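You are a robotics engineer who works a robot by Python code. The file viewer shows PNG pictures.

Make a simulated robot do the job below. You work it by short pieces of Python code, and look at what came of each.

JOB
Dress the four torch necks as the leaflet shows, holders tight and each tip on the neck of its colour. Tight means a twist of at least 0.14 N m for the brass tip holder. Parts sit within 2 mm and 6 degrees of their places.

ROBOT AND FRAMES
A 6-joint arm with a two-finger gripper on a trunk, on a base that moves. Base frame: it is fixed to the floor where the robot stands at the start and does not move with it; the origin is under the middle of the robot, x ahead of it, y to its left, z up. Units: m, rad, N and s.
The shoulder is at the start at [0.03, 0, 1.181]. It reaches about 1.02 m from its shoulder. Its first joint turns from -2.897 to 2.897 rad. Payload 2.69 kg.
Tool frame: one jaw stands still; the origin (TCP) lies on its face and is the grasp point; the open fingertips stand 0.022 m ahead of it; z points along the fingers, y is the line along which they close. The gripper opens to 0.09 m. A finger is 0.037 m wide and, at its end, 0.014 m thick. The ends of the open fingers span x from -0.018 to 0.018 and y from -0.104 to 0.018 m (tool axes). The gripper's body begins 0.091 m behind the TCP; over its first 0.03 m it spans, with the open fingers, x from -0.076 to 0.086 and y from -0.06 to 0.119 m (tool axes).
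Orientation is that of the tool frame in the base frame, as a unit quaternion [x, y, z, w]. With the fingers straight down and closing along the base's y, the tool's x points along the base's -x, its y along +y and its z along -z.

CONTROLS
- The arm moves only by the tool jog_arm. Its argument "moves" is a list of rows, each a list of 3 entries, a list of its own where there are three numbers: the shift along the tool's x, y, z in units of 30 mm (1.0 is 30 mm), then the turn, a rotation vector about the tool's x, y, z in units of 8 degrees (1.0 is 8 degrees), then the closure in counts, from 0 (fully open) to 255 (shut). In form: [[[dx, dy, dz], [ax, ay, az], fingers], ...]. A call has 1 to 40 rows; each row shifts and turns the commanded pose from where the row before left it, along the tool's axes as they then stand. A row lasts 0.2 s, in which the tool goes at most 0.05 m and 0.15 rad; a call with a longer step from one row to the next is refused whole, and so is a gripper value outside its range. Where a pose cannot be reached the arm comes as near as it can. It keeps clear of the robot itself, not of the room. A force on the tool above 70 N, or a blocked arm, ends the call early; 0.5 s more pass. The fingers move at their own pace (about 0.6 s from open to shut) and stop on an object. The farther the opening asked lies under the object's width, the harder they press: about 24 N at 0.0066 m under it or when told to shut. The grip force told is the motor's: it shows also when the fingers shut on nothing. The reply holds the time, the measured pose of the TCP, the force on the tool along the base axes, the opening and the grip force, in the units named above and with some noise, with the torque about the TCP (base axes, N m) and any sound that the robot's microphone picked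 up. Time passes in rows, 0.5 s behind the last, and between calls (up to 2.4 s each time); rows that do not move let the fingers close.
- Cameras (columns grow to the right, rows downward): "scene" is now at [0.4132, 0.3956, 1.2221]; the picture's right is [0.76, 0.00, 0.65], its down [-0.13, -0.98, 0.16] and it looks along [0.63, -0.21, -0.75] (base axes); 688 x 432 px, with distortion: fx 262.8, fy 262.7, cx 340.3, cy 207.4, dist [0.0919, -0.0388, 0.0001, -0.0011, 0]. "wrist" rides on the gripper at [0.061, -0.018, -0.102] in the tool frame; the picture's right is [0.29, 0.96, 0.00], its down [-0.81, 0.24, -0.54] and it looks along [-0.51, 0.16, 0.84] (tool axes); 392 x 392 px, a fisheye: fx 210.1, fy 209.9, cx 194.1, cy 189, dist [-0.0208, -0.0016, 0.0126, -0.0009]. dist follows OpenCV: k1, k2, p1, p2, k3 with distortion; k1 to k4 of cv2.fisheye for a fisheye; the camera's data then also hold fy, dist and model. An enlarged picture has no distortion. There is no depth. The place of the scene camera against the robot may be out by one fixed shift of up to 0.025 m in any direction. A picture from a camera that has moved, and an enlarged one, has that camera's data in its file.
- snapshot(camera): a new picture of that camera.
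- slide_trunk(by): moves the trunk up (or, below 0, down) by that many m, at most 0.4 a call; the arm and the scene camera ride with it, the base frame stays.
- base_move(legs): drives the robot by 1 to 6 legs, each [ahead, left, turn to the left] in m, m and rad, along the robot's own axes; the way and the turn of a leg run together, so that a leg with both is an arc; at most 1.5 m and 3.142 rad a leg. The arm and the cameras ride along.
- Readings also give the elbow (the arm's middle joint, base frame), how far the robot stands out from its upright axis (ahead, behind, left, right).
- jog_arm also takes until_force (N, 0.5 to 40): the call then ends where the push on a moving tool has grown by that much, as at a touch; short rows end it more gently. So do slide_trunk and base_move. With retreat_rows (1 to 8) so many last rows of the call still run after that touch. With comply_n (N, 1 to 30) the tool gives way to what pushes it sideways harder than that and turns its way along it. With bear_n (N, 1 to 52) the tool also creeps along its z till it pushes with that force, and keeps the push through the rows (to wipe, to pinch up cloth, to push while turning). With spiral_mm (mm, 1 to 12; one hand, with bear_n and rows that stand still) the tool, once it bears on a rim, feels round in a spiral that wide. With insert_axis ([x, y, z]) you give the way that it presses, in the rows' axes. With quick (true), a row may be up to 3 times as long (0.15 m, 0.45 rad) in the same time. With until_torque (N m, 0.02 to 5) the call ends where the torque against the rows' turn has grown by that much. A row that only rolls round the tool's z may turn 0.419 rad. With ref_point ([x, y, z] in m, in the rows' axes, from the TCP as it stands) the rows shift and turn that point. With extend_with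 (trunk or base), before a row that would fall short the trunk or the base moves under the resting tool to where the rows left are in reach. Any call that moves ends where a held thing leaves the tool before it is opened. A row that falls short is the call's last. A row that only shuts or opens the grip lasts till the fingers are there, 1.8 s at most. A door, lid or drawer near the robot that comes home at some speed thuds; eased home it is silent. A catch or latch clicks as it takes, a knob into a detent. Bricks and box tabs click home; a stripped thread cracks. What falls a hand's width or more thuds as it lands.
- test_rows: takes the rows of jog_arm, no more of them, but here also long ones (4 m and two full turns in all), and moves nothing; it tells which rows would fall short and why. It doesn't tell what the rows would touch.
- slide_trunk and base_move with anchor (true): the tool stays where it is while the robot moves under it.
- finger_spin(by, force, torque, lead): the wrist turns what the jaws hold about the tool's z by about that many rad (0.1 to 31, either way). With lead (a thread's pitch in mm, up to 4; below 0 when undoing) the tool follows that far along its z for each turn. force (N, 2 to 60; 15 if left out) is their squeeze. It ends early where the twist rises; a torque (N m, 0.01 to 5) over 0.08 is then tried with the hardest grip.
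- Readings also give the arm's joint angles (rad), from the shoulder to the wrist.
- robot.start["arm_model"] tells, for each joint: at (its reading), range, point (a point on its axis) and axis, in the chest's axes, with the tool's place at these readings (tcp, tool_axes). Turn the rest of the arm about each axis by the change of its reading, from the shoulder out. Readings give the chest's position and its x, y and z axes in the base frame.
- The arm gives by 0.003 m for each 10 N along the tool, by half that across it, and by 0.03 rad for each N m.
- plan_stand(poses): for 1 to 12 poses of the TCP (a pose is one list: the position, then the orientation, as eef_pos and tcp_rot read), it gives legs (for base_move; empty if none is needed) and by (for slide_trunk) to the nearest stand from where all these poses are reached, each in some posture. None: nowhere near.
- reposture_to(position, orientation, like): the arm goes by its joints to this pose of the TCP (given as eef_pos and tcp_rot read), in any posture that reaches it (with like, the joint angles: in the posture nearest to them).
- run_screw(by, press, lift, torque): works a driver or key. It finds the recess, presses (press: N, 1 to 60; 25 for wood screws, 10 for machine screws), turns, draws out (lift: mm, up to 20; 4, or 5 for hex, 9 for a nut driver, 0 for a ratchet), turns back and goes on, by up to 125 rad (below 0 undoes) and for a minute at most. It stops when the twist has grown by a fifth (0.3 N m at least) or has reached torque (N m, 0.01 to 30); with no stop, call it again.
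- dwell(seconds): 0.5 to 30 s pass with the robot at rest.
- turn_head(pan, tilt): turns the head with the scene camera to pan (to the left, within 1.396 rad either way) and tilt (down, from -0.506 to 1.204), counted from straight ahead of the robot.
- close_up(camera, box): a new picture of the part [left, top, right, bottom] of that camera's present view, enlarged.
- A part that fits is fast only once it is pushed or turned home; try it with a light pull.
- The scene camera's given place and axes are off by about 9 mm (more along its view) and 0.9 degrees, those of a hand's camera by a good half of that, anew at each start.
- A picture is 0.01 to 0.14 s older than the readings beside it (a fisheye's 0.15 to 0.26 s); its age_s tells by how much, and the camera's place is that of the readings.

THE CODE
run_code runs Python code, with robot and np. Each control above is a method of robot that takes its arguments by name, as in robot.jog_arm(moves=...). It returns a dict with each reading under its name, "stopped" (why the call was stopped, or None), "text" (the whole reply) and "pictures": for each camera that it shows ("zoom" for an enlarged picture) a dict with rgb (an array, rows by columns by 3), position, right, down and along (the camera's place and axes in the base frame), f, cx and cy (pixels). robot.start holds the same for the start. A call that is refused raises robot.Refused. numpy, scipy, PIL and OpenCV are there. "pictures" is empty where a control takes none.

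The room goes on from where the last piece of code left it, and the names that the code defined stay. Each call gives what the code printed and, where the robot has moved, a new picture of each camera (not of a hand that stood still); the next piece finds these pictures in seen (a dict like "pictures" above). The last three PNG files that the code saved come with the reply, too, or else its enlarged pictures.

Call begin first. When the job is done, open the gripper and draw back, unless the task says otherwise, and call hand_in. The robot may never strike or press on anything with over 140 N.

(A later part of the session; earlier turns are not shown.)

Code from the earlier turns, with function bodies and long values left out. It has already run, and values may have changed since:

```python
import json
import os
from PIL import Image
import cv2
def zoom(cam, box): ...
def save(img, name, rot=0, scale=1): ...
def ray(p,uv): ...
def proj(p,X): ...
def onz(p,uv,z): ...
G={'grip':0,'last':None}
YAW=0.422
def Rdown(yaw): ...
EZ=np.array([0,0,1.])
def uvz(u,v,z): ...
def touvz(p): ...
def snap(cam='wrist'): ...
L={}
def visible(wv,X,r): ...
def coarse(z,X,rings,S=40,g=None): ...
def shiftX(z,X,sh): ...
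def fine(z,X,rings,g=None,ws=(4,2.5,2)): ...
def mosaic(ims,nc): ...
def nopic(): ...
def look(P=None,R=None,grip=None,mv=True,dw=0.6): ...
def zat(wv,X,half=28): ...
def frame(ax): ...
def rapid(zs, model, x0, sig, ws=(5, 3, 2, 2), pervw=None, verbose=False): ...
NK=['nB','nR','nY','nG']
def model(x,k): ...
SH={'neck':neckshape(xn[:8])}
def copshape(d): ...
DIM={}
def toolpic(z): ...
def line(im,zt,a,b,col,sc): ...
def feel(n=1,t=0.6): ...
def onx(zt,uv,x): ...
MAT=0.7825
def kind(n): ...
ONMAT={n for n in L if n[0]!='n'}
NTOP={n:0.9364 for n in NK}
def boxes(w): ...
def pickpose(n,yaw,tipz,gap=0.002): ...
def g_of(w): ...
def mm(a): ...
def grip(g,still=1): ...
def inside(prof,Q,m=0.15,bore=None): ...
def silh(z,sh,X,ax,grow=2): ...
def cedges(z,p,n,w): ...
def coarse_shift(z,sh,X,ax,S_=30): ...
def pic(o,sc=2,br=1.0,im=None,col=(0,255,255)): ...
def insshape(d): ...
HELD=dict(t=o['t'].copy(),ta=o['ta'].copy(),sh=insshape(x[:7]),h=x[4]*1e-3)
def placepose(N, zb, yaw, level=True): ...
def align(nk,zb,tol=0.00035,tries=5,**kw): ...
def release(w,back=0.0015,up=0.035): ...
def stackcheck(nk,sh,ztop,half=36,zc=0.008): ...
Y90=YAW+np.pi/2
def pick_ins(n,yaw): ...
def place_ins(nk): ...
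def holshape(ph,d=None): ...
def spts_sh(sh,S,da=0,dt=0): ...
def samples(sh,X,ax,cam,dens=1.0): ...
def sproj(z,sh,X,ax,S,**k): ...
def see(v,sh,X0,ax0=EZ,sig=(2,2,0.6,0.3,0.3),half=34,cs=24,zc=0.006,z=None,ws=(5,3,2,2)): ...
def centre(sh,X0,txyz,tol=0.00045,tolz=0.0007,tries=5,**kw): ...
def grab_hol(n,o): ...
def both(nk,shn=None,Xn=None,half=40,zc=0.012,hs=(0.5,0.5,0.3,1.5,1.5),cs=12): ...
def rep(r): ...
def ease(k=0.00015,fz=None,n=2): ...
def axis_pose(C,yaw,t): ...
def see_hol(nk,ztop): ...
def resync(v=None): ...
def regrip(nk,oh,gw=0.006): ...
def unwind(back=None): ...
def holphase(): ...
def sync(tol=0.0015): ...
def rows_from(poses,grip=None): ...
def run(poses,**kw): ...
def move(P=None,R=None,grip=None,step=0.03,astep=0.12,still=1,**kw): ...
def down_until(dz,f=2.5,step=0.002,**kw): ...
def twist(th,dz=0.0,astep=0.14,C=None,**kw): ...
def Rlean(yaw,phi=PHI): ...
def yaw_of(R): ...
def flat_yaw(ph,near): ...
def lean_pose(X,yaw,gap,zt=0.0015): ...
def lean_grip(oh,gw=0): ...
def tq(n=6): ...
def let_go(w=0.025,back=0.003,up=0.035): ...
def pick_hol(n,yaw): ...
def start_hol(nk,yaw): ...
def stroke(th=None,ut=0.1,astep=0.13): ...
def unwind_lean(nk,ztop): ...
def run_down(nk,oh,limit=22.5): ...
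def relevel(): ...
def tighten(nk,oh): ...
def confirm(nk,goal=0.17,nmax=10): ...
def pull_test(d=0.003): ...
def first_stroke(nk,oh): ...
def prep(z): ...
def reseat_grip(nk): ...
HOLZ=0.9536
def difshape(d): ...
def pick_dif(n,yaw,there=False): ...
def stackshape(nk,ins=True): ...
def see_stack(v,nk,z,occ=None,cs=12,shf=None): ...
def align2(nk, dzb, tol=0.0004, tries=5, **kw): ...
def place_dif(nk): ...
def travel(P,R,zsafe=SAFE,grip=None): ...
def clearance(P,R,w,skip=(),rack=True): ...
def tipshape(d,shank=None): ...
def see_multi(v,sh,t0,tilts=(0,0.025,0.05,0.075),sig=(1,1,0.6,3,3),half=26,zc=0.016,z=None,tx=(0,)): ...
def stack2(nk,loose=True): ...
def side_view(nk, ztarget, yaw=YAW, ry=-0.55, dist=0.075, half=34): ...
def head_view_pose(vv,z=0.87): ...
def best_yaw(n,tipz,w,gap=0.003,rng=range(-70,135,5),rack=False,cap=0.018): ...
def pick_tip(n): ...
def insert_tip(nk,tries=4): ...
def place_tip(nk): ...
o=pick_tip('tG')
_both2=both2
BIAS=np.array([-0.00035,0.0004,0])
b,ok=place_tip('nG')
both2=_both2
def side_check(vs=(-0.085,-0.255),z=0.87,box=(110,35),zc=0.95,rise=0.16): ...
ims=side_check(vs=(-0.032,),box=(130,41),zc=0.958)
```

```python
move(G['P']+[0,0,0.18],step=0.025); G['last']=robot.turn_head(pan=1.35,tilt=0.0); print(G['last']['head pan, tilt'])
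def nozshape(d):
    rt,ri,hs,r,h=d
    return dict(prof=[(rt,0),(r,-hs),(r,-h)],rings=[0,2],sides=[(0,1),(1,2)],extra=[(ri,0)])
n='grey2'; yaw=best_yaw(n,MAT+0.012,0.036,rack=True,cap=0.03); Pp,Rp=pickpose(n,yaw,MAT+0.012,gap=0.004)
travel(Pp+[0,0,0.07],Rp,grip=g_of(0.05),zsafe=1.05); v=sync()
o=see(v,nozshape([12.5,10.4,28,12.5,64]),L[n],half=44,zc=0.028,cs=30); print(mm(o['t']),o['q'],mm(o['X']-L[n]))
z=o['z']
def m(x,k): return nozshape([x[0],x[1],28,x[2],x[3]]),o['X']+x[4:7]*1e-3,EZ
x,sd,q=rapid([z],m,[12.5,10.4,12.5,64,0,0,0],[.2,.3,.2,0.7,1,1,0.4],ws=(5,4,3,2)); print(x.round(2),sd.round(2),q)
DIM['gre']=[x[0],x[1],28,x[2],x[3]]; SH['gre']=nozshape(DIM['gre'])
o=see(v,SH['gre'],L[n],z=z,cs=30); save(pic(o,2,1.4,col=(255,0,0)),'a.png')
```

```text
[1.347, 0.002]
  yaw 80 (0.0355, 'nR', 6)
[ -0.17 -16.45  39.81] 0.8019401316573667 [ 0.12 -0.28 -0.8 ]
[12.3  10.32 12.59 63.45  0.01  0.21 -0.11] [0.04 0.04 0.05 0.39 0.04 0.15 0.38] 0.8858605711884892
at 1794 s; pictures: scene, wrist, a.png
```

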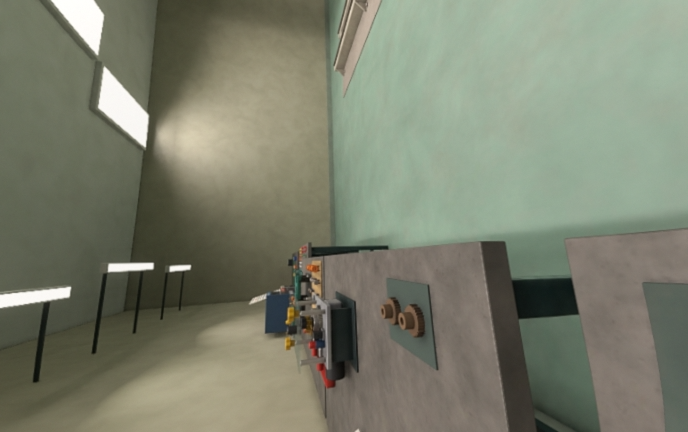

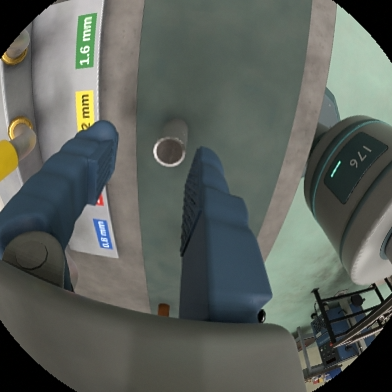

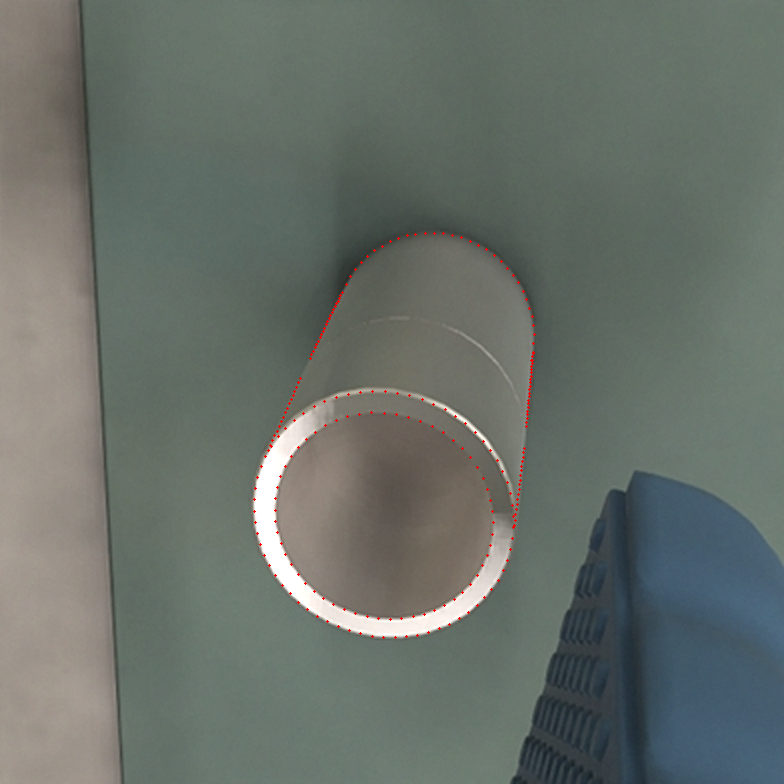

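```python
oo,d=ray(z,(np.array([395,317])+.5)/2-.5); zs_=np.arange(-64,0,0.1); Q=oo+d*((o['X'][2]+zs_*1e-3-oo[2])/d[2])[:,None]; rho=np.linalg.norm((Q-o['X'])[:,:2],axis=1)*1000
print('seam below top',zs_[np.where(np.diff(np.sign(rho-12.55)))[0]])
DIM['gre']=[12.35,10.32,1.0,12.55,63.7]; SH['gre']=nozshape(DIM['gre']); SH['gre']['sides']=[(1,2)]
def grab_noz(n,o):
    sh=SH[kind(n)]; kw=dict(half=56,zc=0.028)
    move(G['P']+G['R']@(o['t']-[0,-0.0165,o['t'][2]]),step=0.004,grip=g_of(0.038))
    r=move(G['P']+G['R']@np.array([0,0,o['t'][2]+0.030]),step=0.005,still=0,until_force=3); assert not r['stopped']
    v,o=centre(sh,o['X'],np.array([0,-0.0133,-0.030]),tol=0.0006,tolz=0.002,tries=4,cs=14,**kw)
    grip(g_of(0.029)); r=grip(g_of(0.0195)); print('  grip',r['gripper_width'],r['grasp_force'],r['contact_force'])
    move(G['P']+[0,0,0.02],step=0.008)
    v=look(mv=False); o=see(v,sh,v['P']+v['R']@np.array([o['t'][0],-0.0122,o['t'][2]]),sig=(1,1,0.6,2,2),cs=10,ws=(6,4,3,2,2),**kw); print('  held',mm(o['t']),o['ta'],round(o['q'],2),o['sd'].round(2),v['w'])
    ONMAT.discard(n); HELD.update(t=o['t'].copy(),ta=o['ta'].copy(),sh=sh,h=0.0637)
    return o
o=grab_noz(n,o); save(pic(o,2,1.4,col=(255,0,0)),'a.png')
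```

```text
seam below top [-24.4]
  centre [ -0.28 -16.99 -30.47] q 0.87 F [-0.48, 0.25, -0.2]
  centre [  0.12 -13.65 -29.94] q 0.91 F [0.13, -0.04, -0.11]
  grip 0.0239 14.3 [0.2, -0.7, -0.1]
  held [  0.53 -12.33 -30.47] [ 0.0035 -0.005  -1.    ] 0.93 [0.05 0.1  0.14 0.11 0.14] 0.0239
at 1804 s; pictures: scene, wrist, a.png
```

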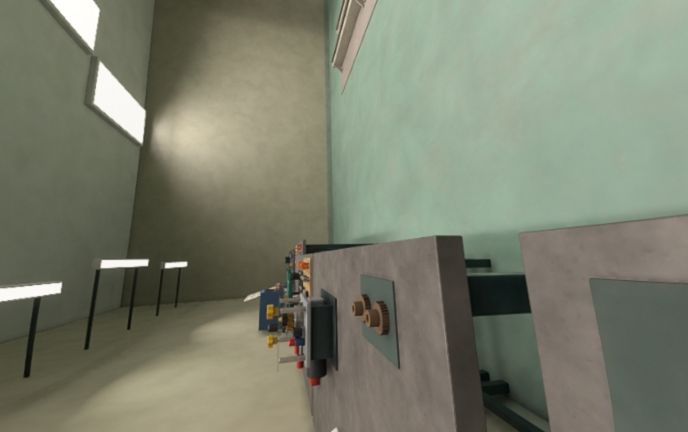

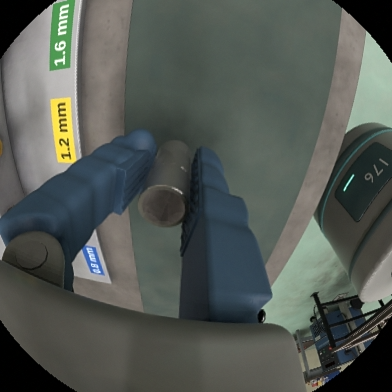

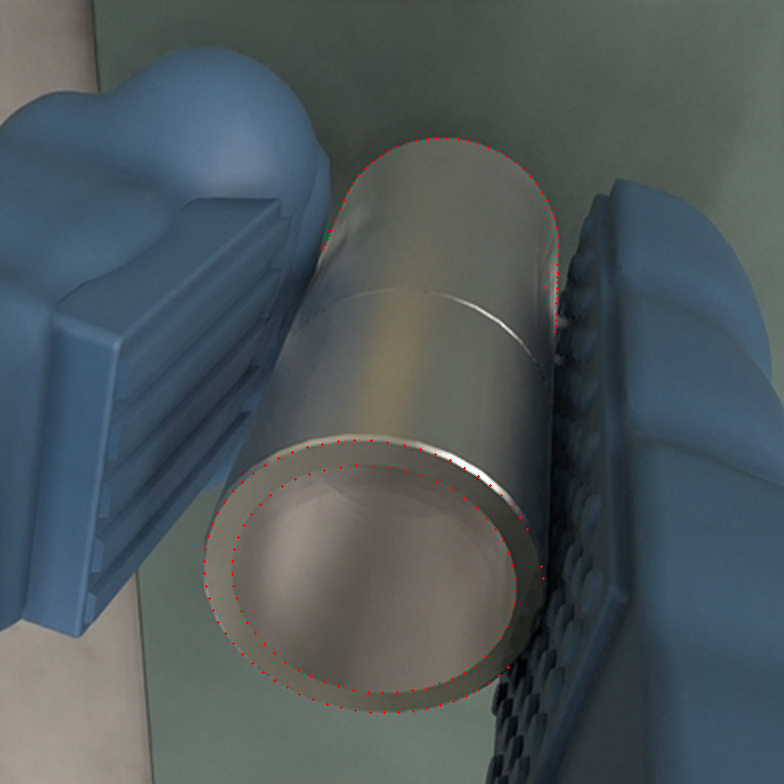

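```python
def stack3(nk,loose=True):
    s=stack2(nk,loose); s['rings']=[r for r in s['rings'] if r not in(0,3)]; s['extra']=[]; return s
NZ=dict(shf=stack3,half=62,zc=-0.018,hs=(0.5,0.5,0.3,0.7,0.7))
def over_noz(nk):
    P,R=placepose(L[nk],0.986,Y90); travel(P,R,zsafe=1.06); sync()
    v,oh,on,e=both2(nk,**NZ); print('  high e',mm(e),round(oh['q'],2),round(on['q'],2)); assert np.hypot(*e[:2])<0.003
    move(G['P']+np.r_[e[:2],0],step=0.004)
    r=down_until(-e[2]-0.004,3,0.004); assert not r['stopped']
    return align2(nk,0.003,tol=0.0005,tries=4,**NZ)
nk='nG'; v,oh,on,e=over_noz(nk)
save(pic(on,im=pic(oh,2,1.2,col=(255,0,0)),sc=2,col=(0,255,255)),'a.png')
```

```text
high e [  0.11   1.1  -31.92] 0.89 0.74
  align e [ 0.23 -0.17 -3.06] q 0.9 0.89 tilt [-0.3  0.1] map [-0.09  0.11] F [0.06, 0.09, -0.86]
at 1814 s; pictures: scene, wrist, a.png
```

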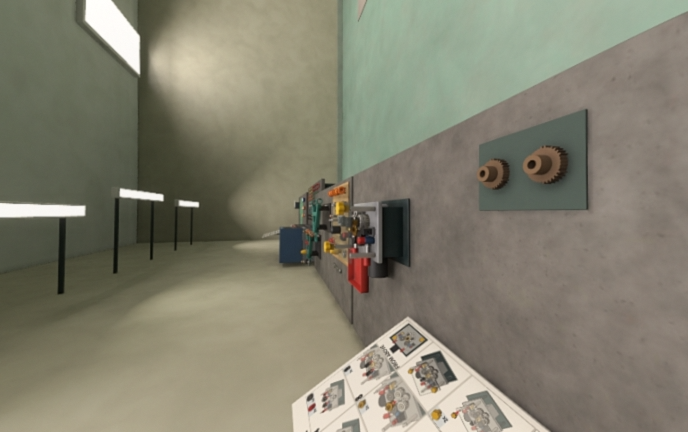

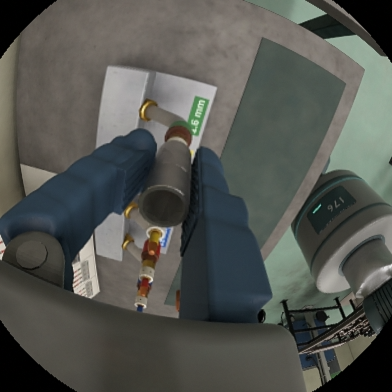

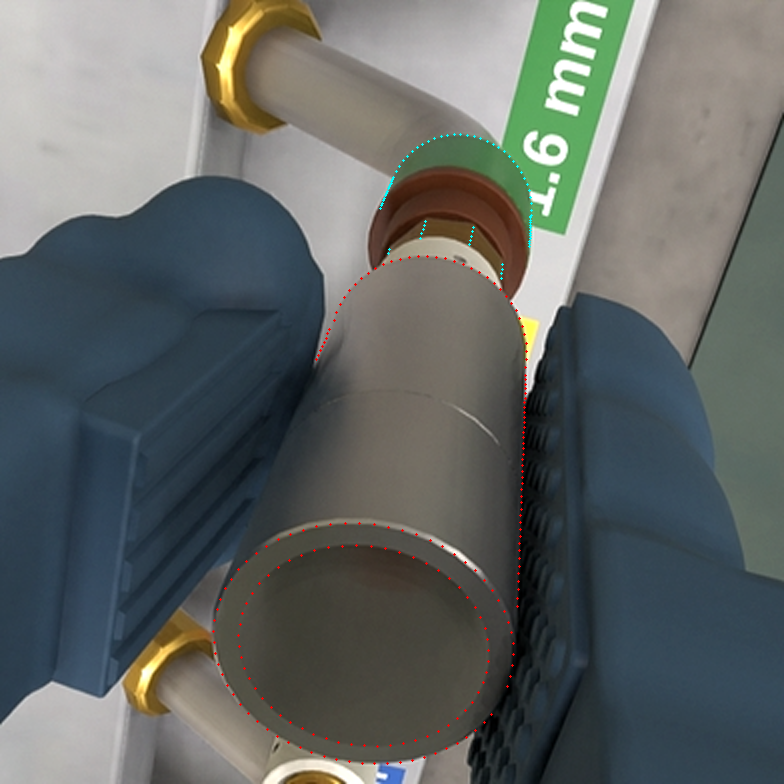

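```python
ze=G['last']['eef_pos'][2]
r=down_until(0.044,4.0,0.0015); print(r['text'].split('\n')[-2:],r['contact_force'],'went',mm(ze-r['eef_pos'][2]))
v,oh,on,e=both2(nk,**NZ); print('t',mm(oh['t']),'e',mm(e),'tilt',(oh['ax'][:2]*100).round(1),G['last']['mean force'],on['q'],oh['q'])
save(pic(on,im=pic(oh,2,1.2,col=(255,0,0)),sc=2,col=(0,255,255))[100:500,200:700],'a.png')
```

```text
['head pan, tilt: [1.347, 0.002]', "stopped in row 22: the force on the tool changed by as much as was asked; the commanded pose now lies on the row's line, as far along as the tool got"] [-0.4, 0.0, -4.0] went 28.4
t [  0.56 -12.32 -30.5 ] e [ 0.19 -0.2  25.54] tilt [-0.5 -0. ] [1.25, 0.25, -3.27] 0.9651162790697675 0.8991910189274799
at 1819 s; pictures: scene, wrist, a.png
```

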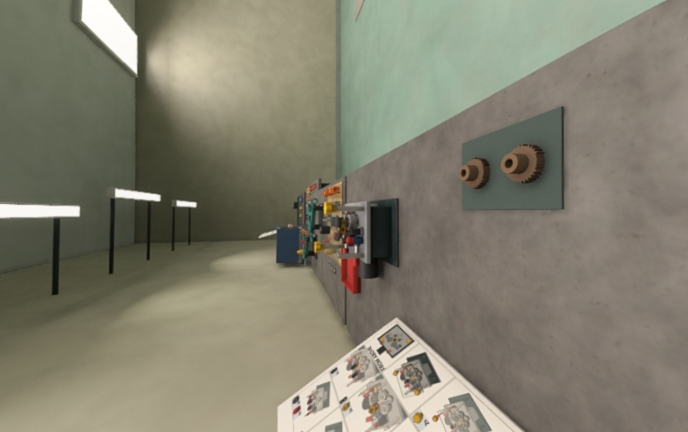

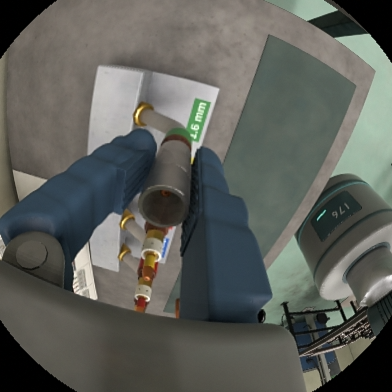

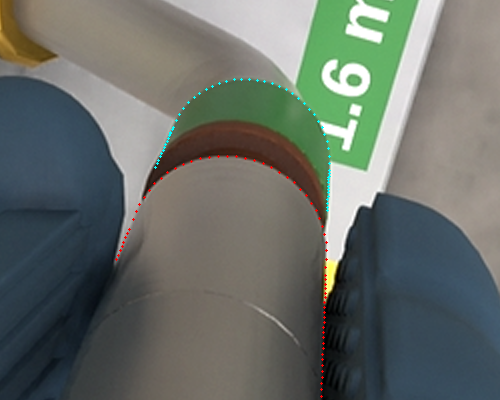

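```python
r=grip(g_of(0.012)); print(r['gripper_width'],r['grasp_force'])
ze=G['last']['eef_pos'][2]
r=down_until(0.016,16.0,0.001); print(r['text'].split('\n')[-2:],r['contact_force'],'went',mm(ze-r['eef_pos'][2]))
v,oh,on,e=both2(nk,**NZ); print('t',mm(oh['t']),'e',mm(e),'tilt',(oh['ax'][:2]*100).round(1),G['last']['mean force'],on['q'],oh['q'])
save(pic(on,im=pic(oh,2,1.2,col=(255,0,0)),sc=2,col=(0,255,255))[100:500,200:700],'a.png')
```

```text
0.0239 23.6
['head pan, tilt: [1.347, 0.002]', 'heard: snap'] [-0.8, 0.7, 9.8] went 11.5
t [  0.55 -12.26 -30.53] e [-0.17  0.12 35.99] tilt [-0.9 -0.1] [0.44, 0.7, 9.41] 1.0 0.8435269150357487
at 1824 s; pictures: scene, wrist, a.png
```

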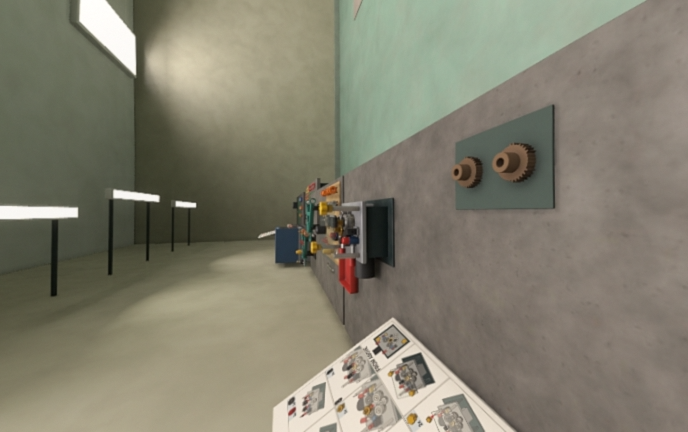

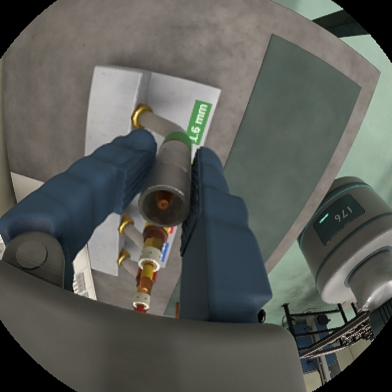

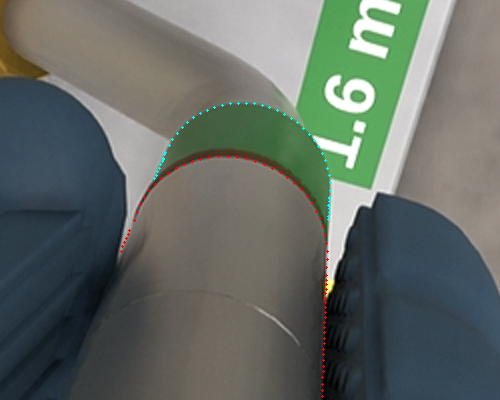

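```python
print([k for k in r if 'hear' in k or 'sound' in k])
def light_pull(fmax=-2.5):
    for i in range(9):
        move(G['P']+[0,0,0.001],step=0.001); p,f,t=feel(1)
        if f[2]<fmax: break
    print('  pull',i+1,'mm',f); move(G['P']-[0,0,0.001],step=0.001); return f[2]
def finish_noz(nk):
    light_pull(); v,oh,on,e=both2(nk,**NZ); print('  after pull e',mm(e),G['last']['mean force']); assert e[2]>0.0345
    let_go(w=0.038,back=0.003,up=0.07); NTOP[nk]=0.982
finish_noz(nk)
def pick_noz(n):
    yaw=best_yaw(n,MAT+0.012,0.038,gap=0.004,rack=True,cap=0.025); Pp,Rp=pickpose(n,yaw,MAT+0.012,gap=0.004)
    travel(Pp+[0,0,0.07],Rp,grip=g_of(0.038),zsafe=1.05); v=sync()
    o=see(v,SH[kind(n)],L[n],half=44,zc=0.028,cs=30); print('  above',mm(o['t']),round(o['q'],2),mm(o['X']-L[n])); assert np.linalg.norm(o['X']-L[n])<0.003
    return o
o=pick_noz('grey1'); o=grab_noz('grey1',o); save(pic(o,1,1.4,col=(255,0,0)),'a.png')
```

```text
['heard']
  pull 7 mm [ 3.93 -1.11 -4.49]
  after pull e [-0.06  0.14 36.09] [4.3, -1.14, -4.82]
  yaw 75 (0.027, 'cop2', 1)
  above [ -0.52 -16.5   40.94] 0.8 [ 0.99 -0.16 -0.44]
  centre [  0.83 -16.89 -30.91] q 0.88 F [-0.23, 0.33, 0.0]
  centre [ -0.6  -13.09 -31.25] q 0.87 F [0.05, 0.33, 0.22]
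  centre [  0.15 -13.18 -30.6 ] q 0.85 F [0.04, -0.35, 0.29]
  grip 0.0247 14.2 [-0.3, -0.1, 0.6]
  held [  0.26 -12.49 -31.41] [ 0.0004 -0.0035 -1.    ] 0.89 [0.04 0.1  0.13 0.11 0.14] 0.0247
at 1857 s; pictures: scene, wrist, a.png
```

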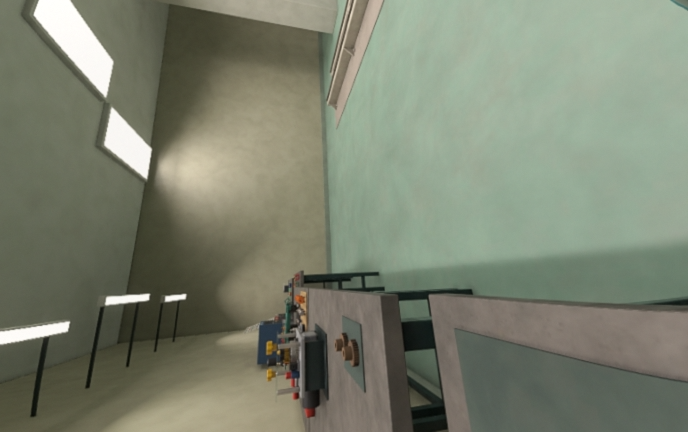

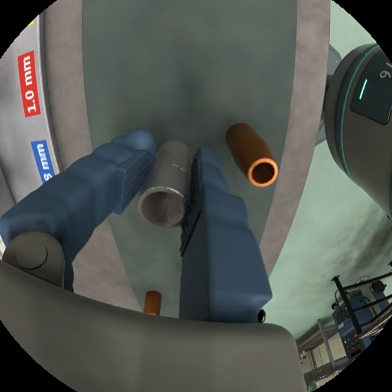

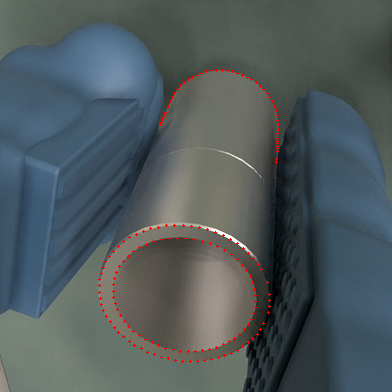

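```python
def light_pull(fmax=-2.5):
    for i in range(10):
        move(G['P']+[0,0,0.001],step=0.001); p,f,t=feel(1)
        if f[2]<fmax: break
    print('  pull',i+1,'mm',f); move(G['P']-[0,0,0.002],step=0.001); return f[2]
def place_noz(nk):
    v,oh,on,e=over_noz(nk); ze=G['last']['eef_pos'][2]
    r=down_until(0.044,4.0,0.0015); print('  down',bool(r['stopped']),r['contact_force'],'went',mm(ze-r['eef_pos'][2]),r.get('heard'))
    v,oh,on,e=both2(nk,**NZ); print('  e',mm(e),'tilt',(oh['ax'][:2]*100).round(1),G['last']['mean force'])
    assert e[2]>0.023
    grip(g_of(0.012)); ze=G['last']['eef_pos'][2]
    r=down_until(0.036-e[2]+0.006,16.0,0.001); print('  push',r['stopped'],r['contact_force'],'went',mm(ze-r['eef_pos'][2]),'heard',r.get('heard'))
    v,oh,on,e=both2(nk,**NZ); print('  t',mm(oh['t']),'e',mm(e),'tilt',(oh['ax'][:2]*100).round(1),G['last']['mean force'])
    a=pic(on,im=pic(oh,1,1.2,col=(255,0,0)),sc=1,col=(0,255,255)); save(a,'a.png')
    assert e[2]>0.0345 and r.get('heard')
    finish_noz(nk)
place_noz('nY')
```

```text
high e [  0.6    0.56 -32.74] 0.83 0.67
  align e [-0.23 -0.02 -3.68] q 0.81 0.73 tilt [-0.3  0.8] map [0.15 0.15] F [-0.06, -0.2, -0.97]
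  down True [-0.9, -0.6, -1.3] went 28.5 None
  e [-0.04  0.15 24.81] tilt [-0.2  0.9] [-0.91, -1.12, -1.85]
  push None [-2.0, -1.3, 12.3] went 10.8 heard snap
  t [  0.26 -12.52 -31.42] e [-0.04  0.21 35.52] tilt [-0.3  0.1] [-2.48, -0.13, 12.06]
  pull 7 mm [-0.47 -1.02 -4.43]
  after pull e [-0.04  0.27 35.09] [-0.8, -0.38, 0.86]
at 1892 s; pictures: scene, wrist, a.png
```

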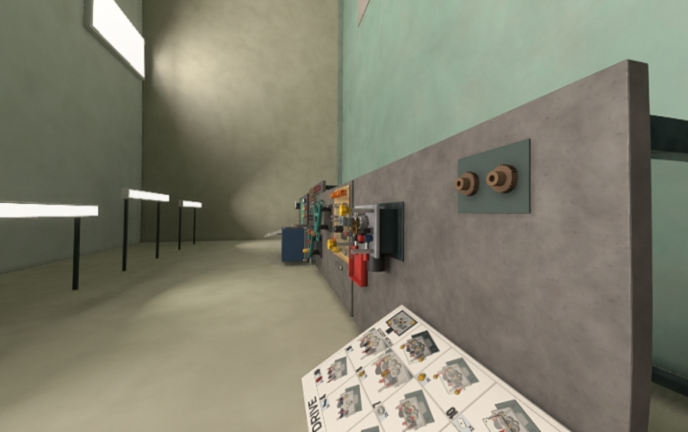

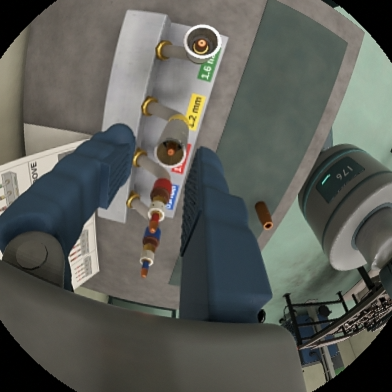

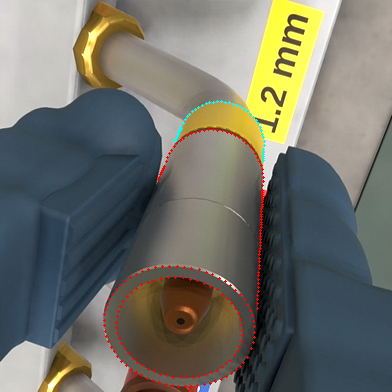

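```python
DIM['cop']=[8.76,6.8,24.3,12.55,63.7]; SH['cop']=nozshape(DIM['cop'])
n='cop2'; o=pick_noz(n); z=o['z']; v=dict(P=G['P'],R=G['R'])
def m(x,k): return nozshape([x[0],x[1],x[2],12.55,63.7]),o['X']+x[3:6]*1e-3,EZ
x,sd,q=rapid([z],m,[8.76,6.8,24.3,0,0,0],[.3,.3,1,1,1,0.4],ws=(4,3,2)); print(x.round(2),sd.round(2),q)
DIM['cop']=[x[0],x[1],x[2],12.55,63.7]; SH['cop']=nozshape(DIM['cop'])
o=grab_noz(n,o); save(pic(o,1,1.4),'a.png',0,1.5)
```

```text
yaw 65 (0.0261, 'rack', 0)
  above [  3.32 -18.76  39.23] 0.0 [ 2.31 -2.74  0.  ]
Traceback (most recent call last):
  File "code125", line 3, in <module>
    n='cop2'; o=pick_noz(n); z=o['z']; v=dict(P=G['P'],R=G['R'])
                ~~~~~~~~^^^
  File "code123", line 15, in pick_noz
    o=see(v,SH[kind(n)],L[n],half=44,zc=0.028,cs=30); print('  above',mm(o['t']),round(o['q'],2),mm(o['X']-L[n])); assert np.linalg.norm(o['X']-L[n])<0.003
                                                                                                                          ^^^^^^^^^^^^^^^^^^^^^^^^^^^^^^^^^
AssertionError
at 1899 s; pictures: scene, wrist, 2478_zoom.png
```

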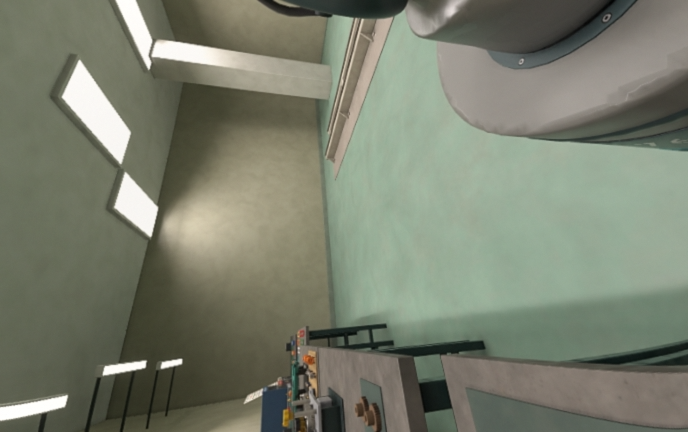

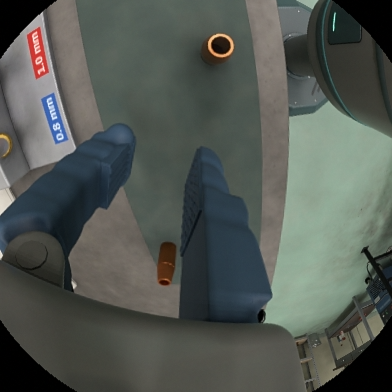

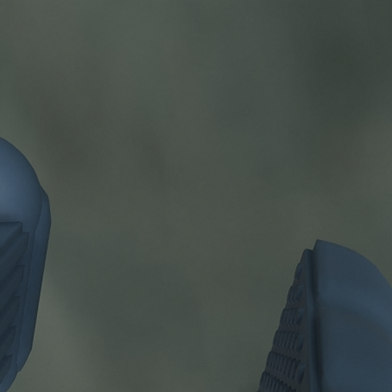

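```python
v=look(mv=False); X=onz(v,(219,46),0.8463); print('now',touvz(X),'mapped',touvz(L['cop2']))
import glob
fs=sorted(glob.glob('pics/*_wrist.json'),key=lambda f:int(os.path.basename(f).split('_')[0]))
print(len(fs)); j=json.load(open(fs[50])); print(j)
def loadpic(f):
    j=json.load(open(f)); p={k:(np.array(x) if isinstance(x,list) else x) for k,x in j.items()}; p['rgb']=np.array(Image.open(f[:-5]+'.png').convert('RGB')); return p
sel=[]
for f in fs:
    k=int(os.path.basename(f).split('_')[0])
    if 470<k<580:
        j=json.load(open(f)); print(k,touvz(j['position']).round(3),end=' | ')
nopic()
```

```text
now [ 0.577  -0.0626  0.8463] mapped [0.6234 0.0101 0.8463]
479
{'position': [0.6245, 0.1944, 1.079], 'right': [-0.6478, 0.76, -0.0529], 'down': [0.5291, 0.4989, 0.6864], 'along': [0.5481, 0.4166, -0.7253], 'f': 210.1, 'cx': 194.1, 'cy': 189.0, 'fy': 209.9, 'dist': [-0.0208, -0.0016, 0.0126, -0.0009], 'model': 'fisheye', 'age_s': 0.228}
473 [0.508 0.017 0.914] | 479 [ 0.518 -0.017  1.101] | 481 [ 0.518 -0.017  1.101] | 482 [ 0.518 -0.017  1.101] | 487 [ 0.665 -0.436  0.941] | 489 [ 0.665 -0.436  0.941] | 492 [ 0.665 -0.436  0.915] | 496 [ 0.667 -0.436  0.915] | 500 [ 0.667 -0.436  0.912] | 502 [ 0.667 -0.436  0.912] | 506 [ 0.667 -0.436  0.911] | 510 [ 0.668 -0.437  0.93 ] | 512 [ 0.668 -0.437  0.93 ] | 517 [ 0.792 -0.353  1.069] | 519 [ 0.792 -0.353  1.069] | 521 [ 0.792 -0.353  1.069] | 525 [ 0.794 -0.353  1.058] | 529 [ 0.794 -0.354  1.058] | 533 [ 0.795 -0.353  1.043] | 535 [ 0.795 -0.353  1.043] | 544 [ 0.793 -0.383  1.078] | 546 [ 0.793 -0.383  1.078] | 551 [ 0.663 -0.377  0.941] | 555 [ 0.664 -0.375  0.914] | 559 [ 0.665 -0.376  0.914] | 566 [ 0.666 -0.378  0.931] | 568 [ 0.666 -0.378  0.931] | 573 [ 0.792 -0.267  1.067] | 577 [ 0.794 -0.265  1.058]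 |
at 1900 s; pictures: scene, wrist, a.png
```

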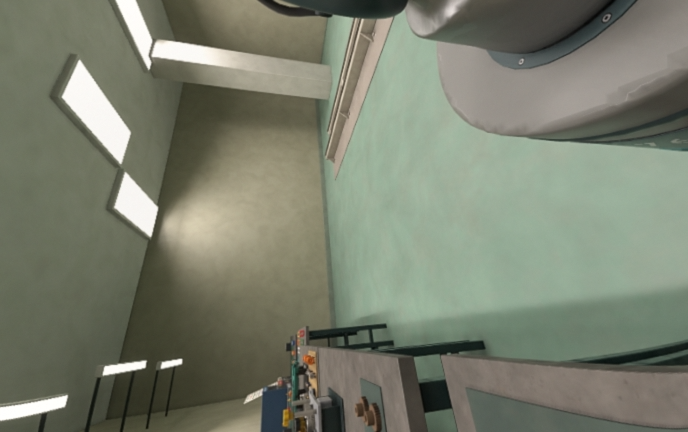

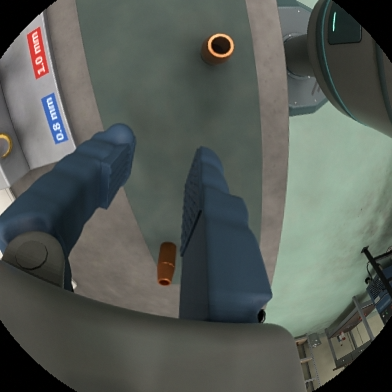

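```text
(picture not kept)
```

```python
ims=[]
for f in fs:
    k=int(os.path.basename(f).split('_')[0])
    if 405<k<474:
        p=loadpic(f); im=p['rgb'].copy()
        for Y,col in ((L['cop2'],(255,0,0)),(X,(0,255,255))):
            c=proj(p,Y)[0]; cv2.circle(im,(int(c[0]),int(c[1])),14,col,1)
        cv2.putText(im,'%d z%.3f'%(k,p['position'][2]-0.103),(100,370),0,0.6,(255,255,255),1); ims.append(im); print(k,touvz(p['position']).round(3))
save(mosaic(ims[-8:],4),'a.png')
```

```text
409 [ 0.741 -0.148  1.102]
419 [0.688 0.003 1.102]
425 [0.688 0.003 1.102]
432 [0.508 0.012 1.002]
439 [0.508 0.017 0.917]
473 [0.508 0.017 0.914]
at 1900 s; pictures: a.png
```

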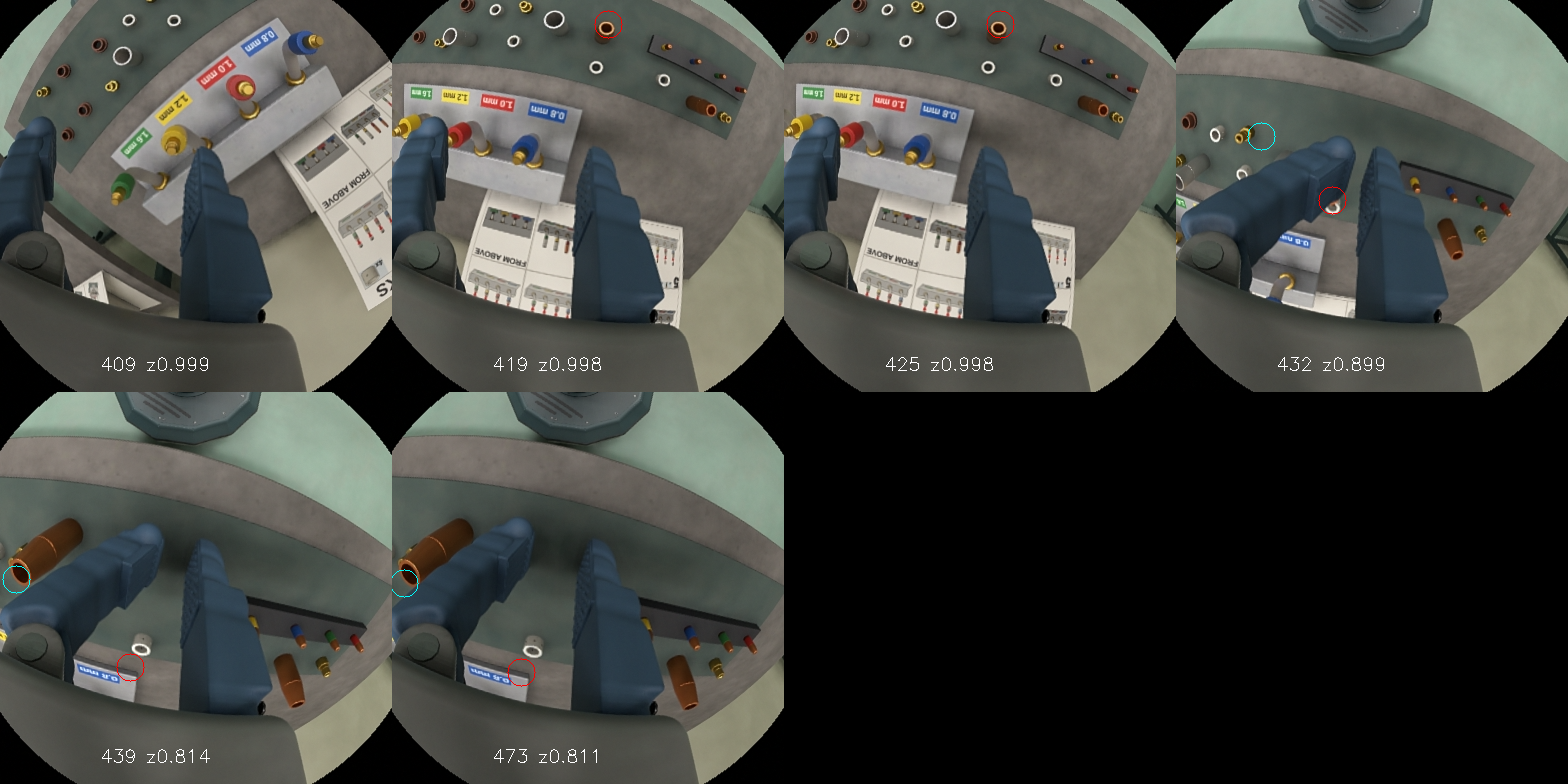

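```python
L['cop2']=X.copy(); n='cop2'
o=pick_noz(n); z=o['z']; L[n]=np.r_[o['X'][:2],0.8463]
def m(x,k): return nozshape([x[0],x[1],x[2],12.55,63.7]),o['X']+x[3:6]*1e-3,EZ
x,sd,q=rapid([z],m,[8.76,6.8,24.3,0,0,0],[.3,.3,1,1,1,0.4],ws=(4,3,2)); print(x.round(2),sd.round(2),q); a=pic(o,1,1.4); save(a,'a.png'); assert q>0.6
DIM['cop']=[x[0],x[1],x[2],12.55,63.7]; SH['cop']=nozshape(DIM['cop'])
o=grab_noz(n,o); save(np.hstack([a,pic(o,1,1.4)]),'a.png',0,1.5)
```

```text
yaw 60 (0.1012, 'nB', 6)
  above [  0.78 -15.43  39.64] 0.9 [-0.6  -0.93 -0.51]
[ 8.73  6.79 24.44 -0.02 -0.07  0.15] [0.04 0.04 0.55 0.03 0.1  0.27] 0.8934947926764301
  centre [  0.11 -16.22 -29.77] q 0.89 F [0.1, -0.15, 0.07]
  centre [ -0.2  -13.7  -29.22] q 0.88 F [0.05, 0.11, 0.48]
  grip 0.0238 14.1 [0.3, 0.0, 0.6]
  held [  0.66 -12.4  -29.64] [ 0.0068 -0.0059 -1.    ] 0.82 [0.03 0.14 0.19 0.12 0.17] 0.0238
at 1917 s; pictures: scene, wrist, a.png
```

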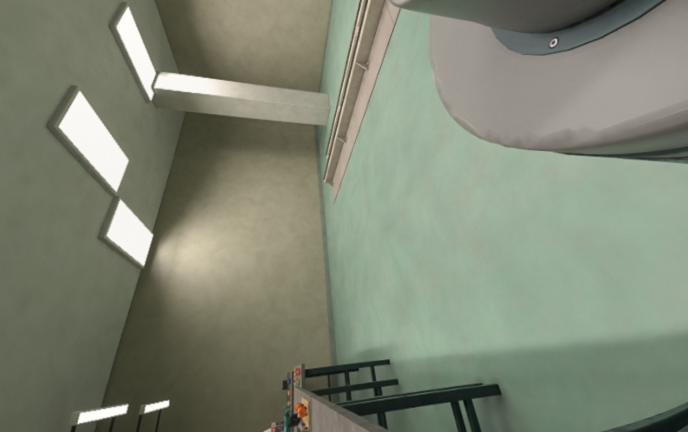

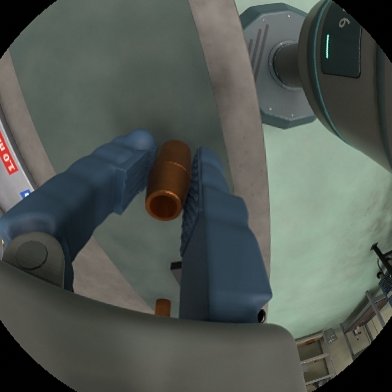

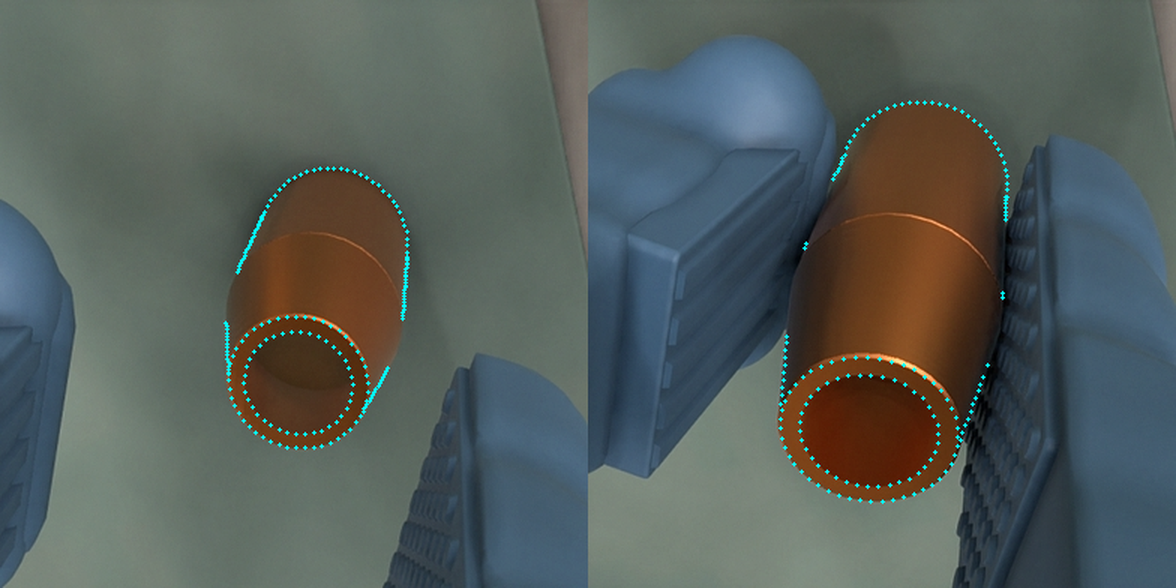

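```python
place_noz('nR')
```

```text
high e [  0.2    0.8  -32.49] 0.79 0.81
  align e [-0.61 -1.13 -3.92] q 0.84 0.88 tilt [0.1 0.1] map [0.02 0.21] F [-0.49, -0.07, -0.73]
  align e [ 0.19  0.26 -3.31] q 0.81 0.87 tilt [0.1 0. ] map [ 0.24 -0.53] F [0.03, -0.21, -0.64]
  down True [-0.5, -0.8, 0.1] went 27.7 None
  e [-0.2   0.39 24.68] tilt [-0.2  0.3] [-0.4, -1.36, -1.44]
  push None [1.6, 1.2, 11.4] went 11.3 heard snap
  t [  0.77 -12.26 -29.73] e [-0.06  0.08 35.85] tilt [-0.5 -0.4] [0.57, 2.1, 11.62]
  pull 7 mm [ 2.89  3.02 -3.59]
  after pull e [ 0.01  0.07 35.89] [2.2, 2.74, 0.69]
at 1954 s; pictures: scene, wrist, a.png
```

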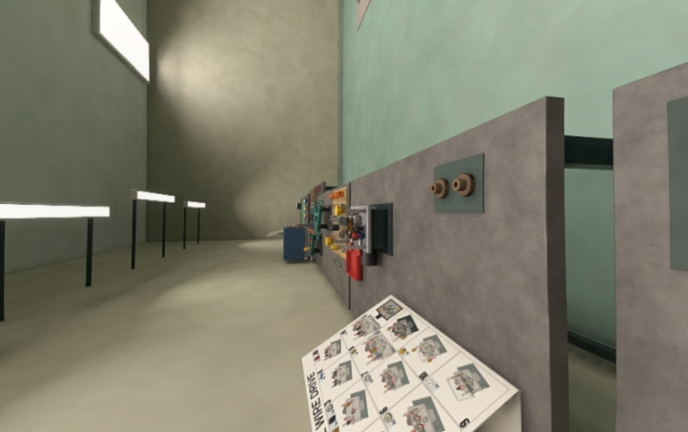

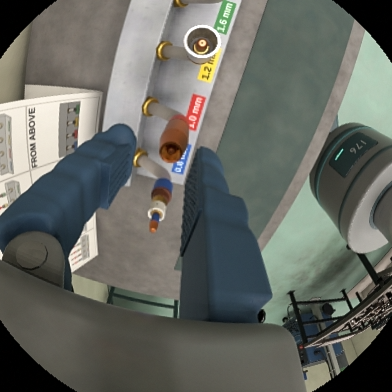

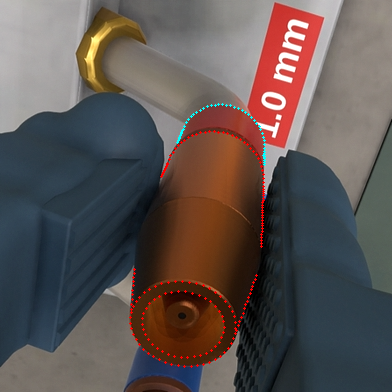

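```python
n='cop1'; o=pick_noz(n); assert o['q']>0.6
o=grab_noz(n,o); save(pic(o,1,1.4),'a.png')
```

```text
yaw 0 (0.0265, 'rack', 0)
  sync [ 2.54  0.96 -1.64]
  above [  1.83 -16.62  38.88] 0.82 [ 0.96 -0.07 -0.53]
  centre [  0.27 -16.92 -29.28] q 0.89 F [-0.07, 0.01, 0.05]
  centre [  0.32 -13.39 -29.65] q 0.83 F [0.16, -0.13, 0.02]
  grip 0.0241 14.3 [-0.3, 1.0, -1.0]
  held [ -0.5  -12.55 -29.66] [ 0.0036 -0.0043 -1.    ] 0.81 [0.13 0.07 0.18 0.16 0.13] 0.0241
at 1972 s; pictures: scene, wrist, a.png
```

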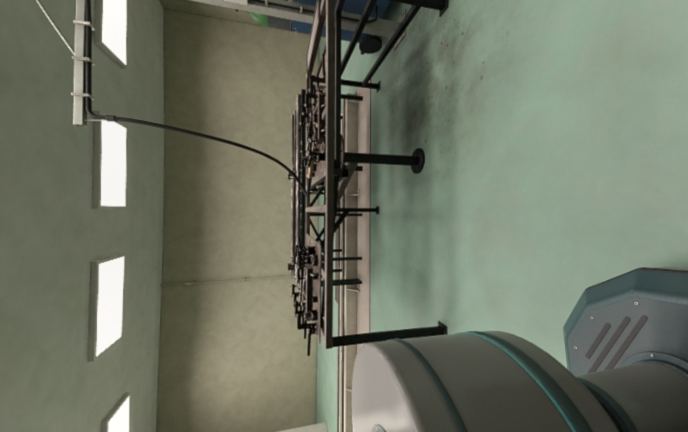

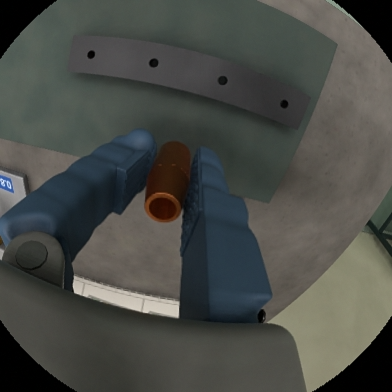

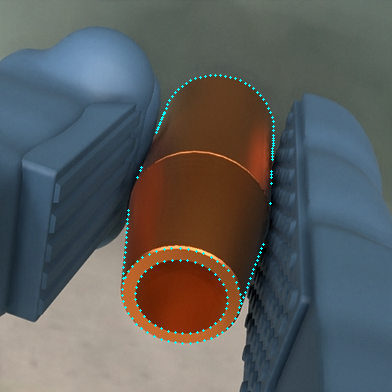

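```python
place_noz('nB')
ims=side_check(vs=(-0.032,),box=(180,57),zc=0.942)
save(np.hstack([np.rot90(ims[k]['rgb'])[:,70:-70] for k in NK]),'a.png',0,1.2)
```

```text
sync [-1.81  0.71  1.39]
  high e [  1.54  -0.75 -33.92] 0.81 0.81
  align e [ 0.17  0.02 -3.64] q 0.82 0.88 tilt [-0.1  0.4] map [0.1  0.49] F [-0.07, -0.02, -1.19]
  down True [-1.2, 2.3, -2.5] went 28.9 None
  e [ 0.03 -0.24 25.66] tilt [-0.1 -0.6] [-0.51, 2.33, -3.16]
  push None [-2.8, 0.1, 11.2] went 10.2 heard snap
  t [  0.04 -12.44 -30.11] e [ 0.18 -1.18 34.76] tilt [-0.5  1. ] [-3.98, 0.28, 11.13]
  pull 6 mm [-1.07  2.52 -2.93]
  after pull e [-0.45  1.11 34.86] [0.08, 2.74, 0.89]
at 2029 s; pictures: scene, wrist, a.png
```

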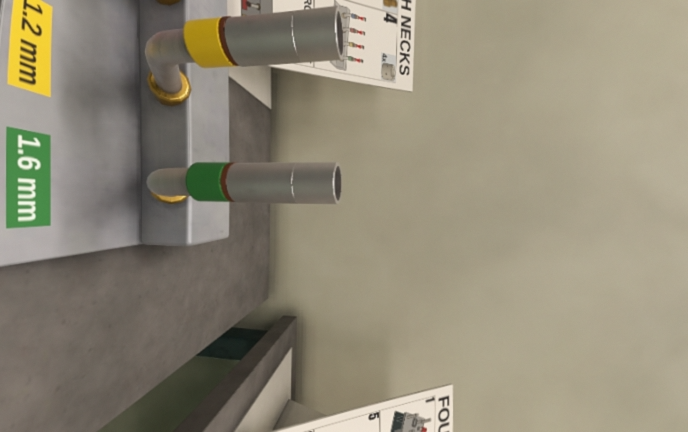

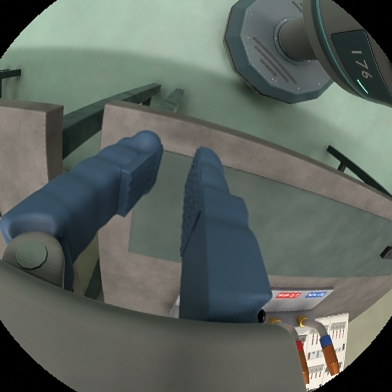

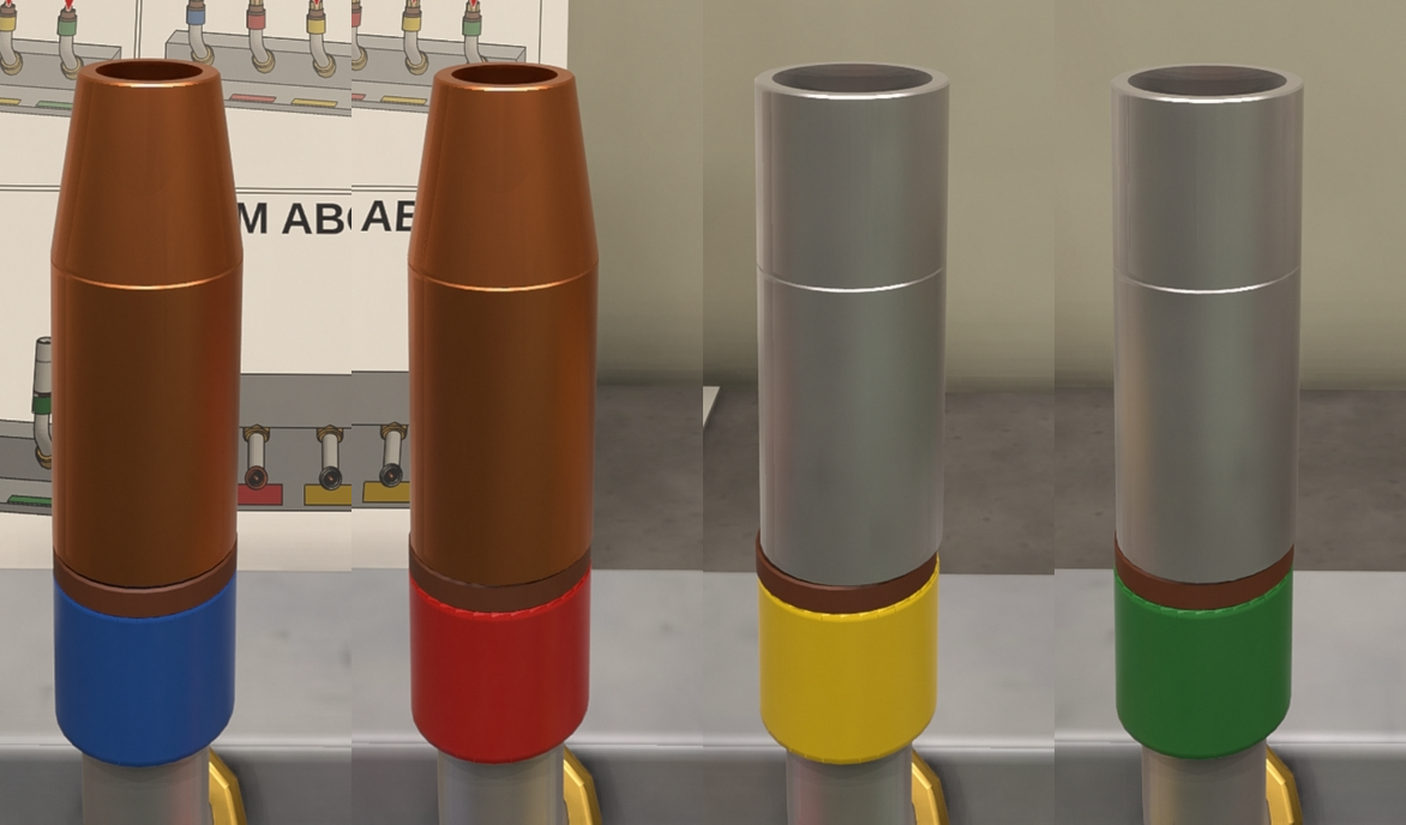

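```python
move(G['P']+[0,0,0.22],step=0.025); G['last']=robot.turn_head(pan=1.35,tilt=0.0)
ims=[]
for k in NK[::-1]:
    R=Rdown(Y90); P=np.r_[L[k][:2],1.06]-R@np.array([0.052,-0.0155,0]); v=look(P,R,0)
    X=np.r_[L[k][:2],0.9813]; z=zat(v,X,32); sh=SH['cop'] if k in('nB','nR') else SH['gre']
    o=see(v,dict(sh,rings=[0],sides=[]),X,z=z,cs=20)
    Xt,rr,q=fine(z,shiftX(z,X-[0,0,0.003],coarse(z,X-[0,0,0.003],[(0.0007,0,-1),(0.0027,0,1)],20)[0]),[(0.0027,0,1)])
    print(k,'nozzle top - neck axis',mm((o['X']-X)),'tip - nozzle',mm((Xt-o['X'])[:2])); ims.append(z['rgb'])
save(np.hstack(ims[::-1]),'a.png')
v=look(uvz(0.60,0.13,1.06),Rdown(YAW),0)
for n in ['tY','tR']:
    Xh=np.r_[L[n][:2],0.7944]; z=zat(v,Xh,20); s_,sc=coarse(z,Xh,[(0.0034,0,-1)],40); o_,d_=ray(z,proj(z,Xh)[0]+s_); print('rack hole',n,visible(v,Xh,0.004),mm(o_+d_*(Xh[2]-o_[2])/d_[2]-Xh))
save(np.hstack(ims[::-1]),'a.png')
```

```text
nG nozzle top - neck axis [ 0.76 -0.66 -1.45] tip - nozzle [-0.39  0.55]
nY nozzle top - neck axis [-0.24 -0.14 -1.49] tip - nozzle [-0.74  0.27]
nR nozzle top - neck axis [-0.23 -0.66 -0.44] tip - nozzle [-0.32  0.55]
nB nozzle top - neck axis [ 0.09 -0.87 -0.05] tip - nozzle [-0.54  0.19]
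rack hole tY True [-0.05 -0.8   0.  ]
rack hole tR True [-0.   -0.39  0.  ]
at 2050 s; pictures: scene, wrist, a.png
```

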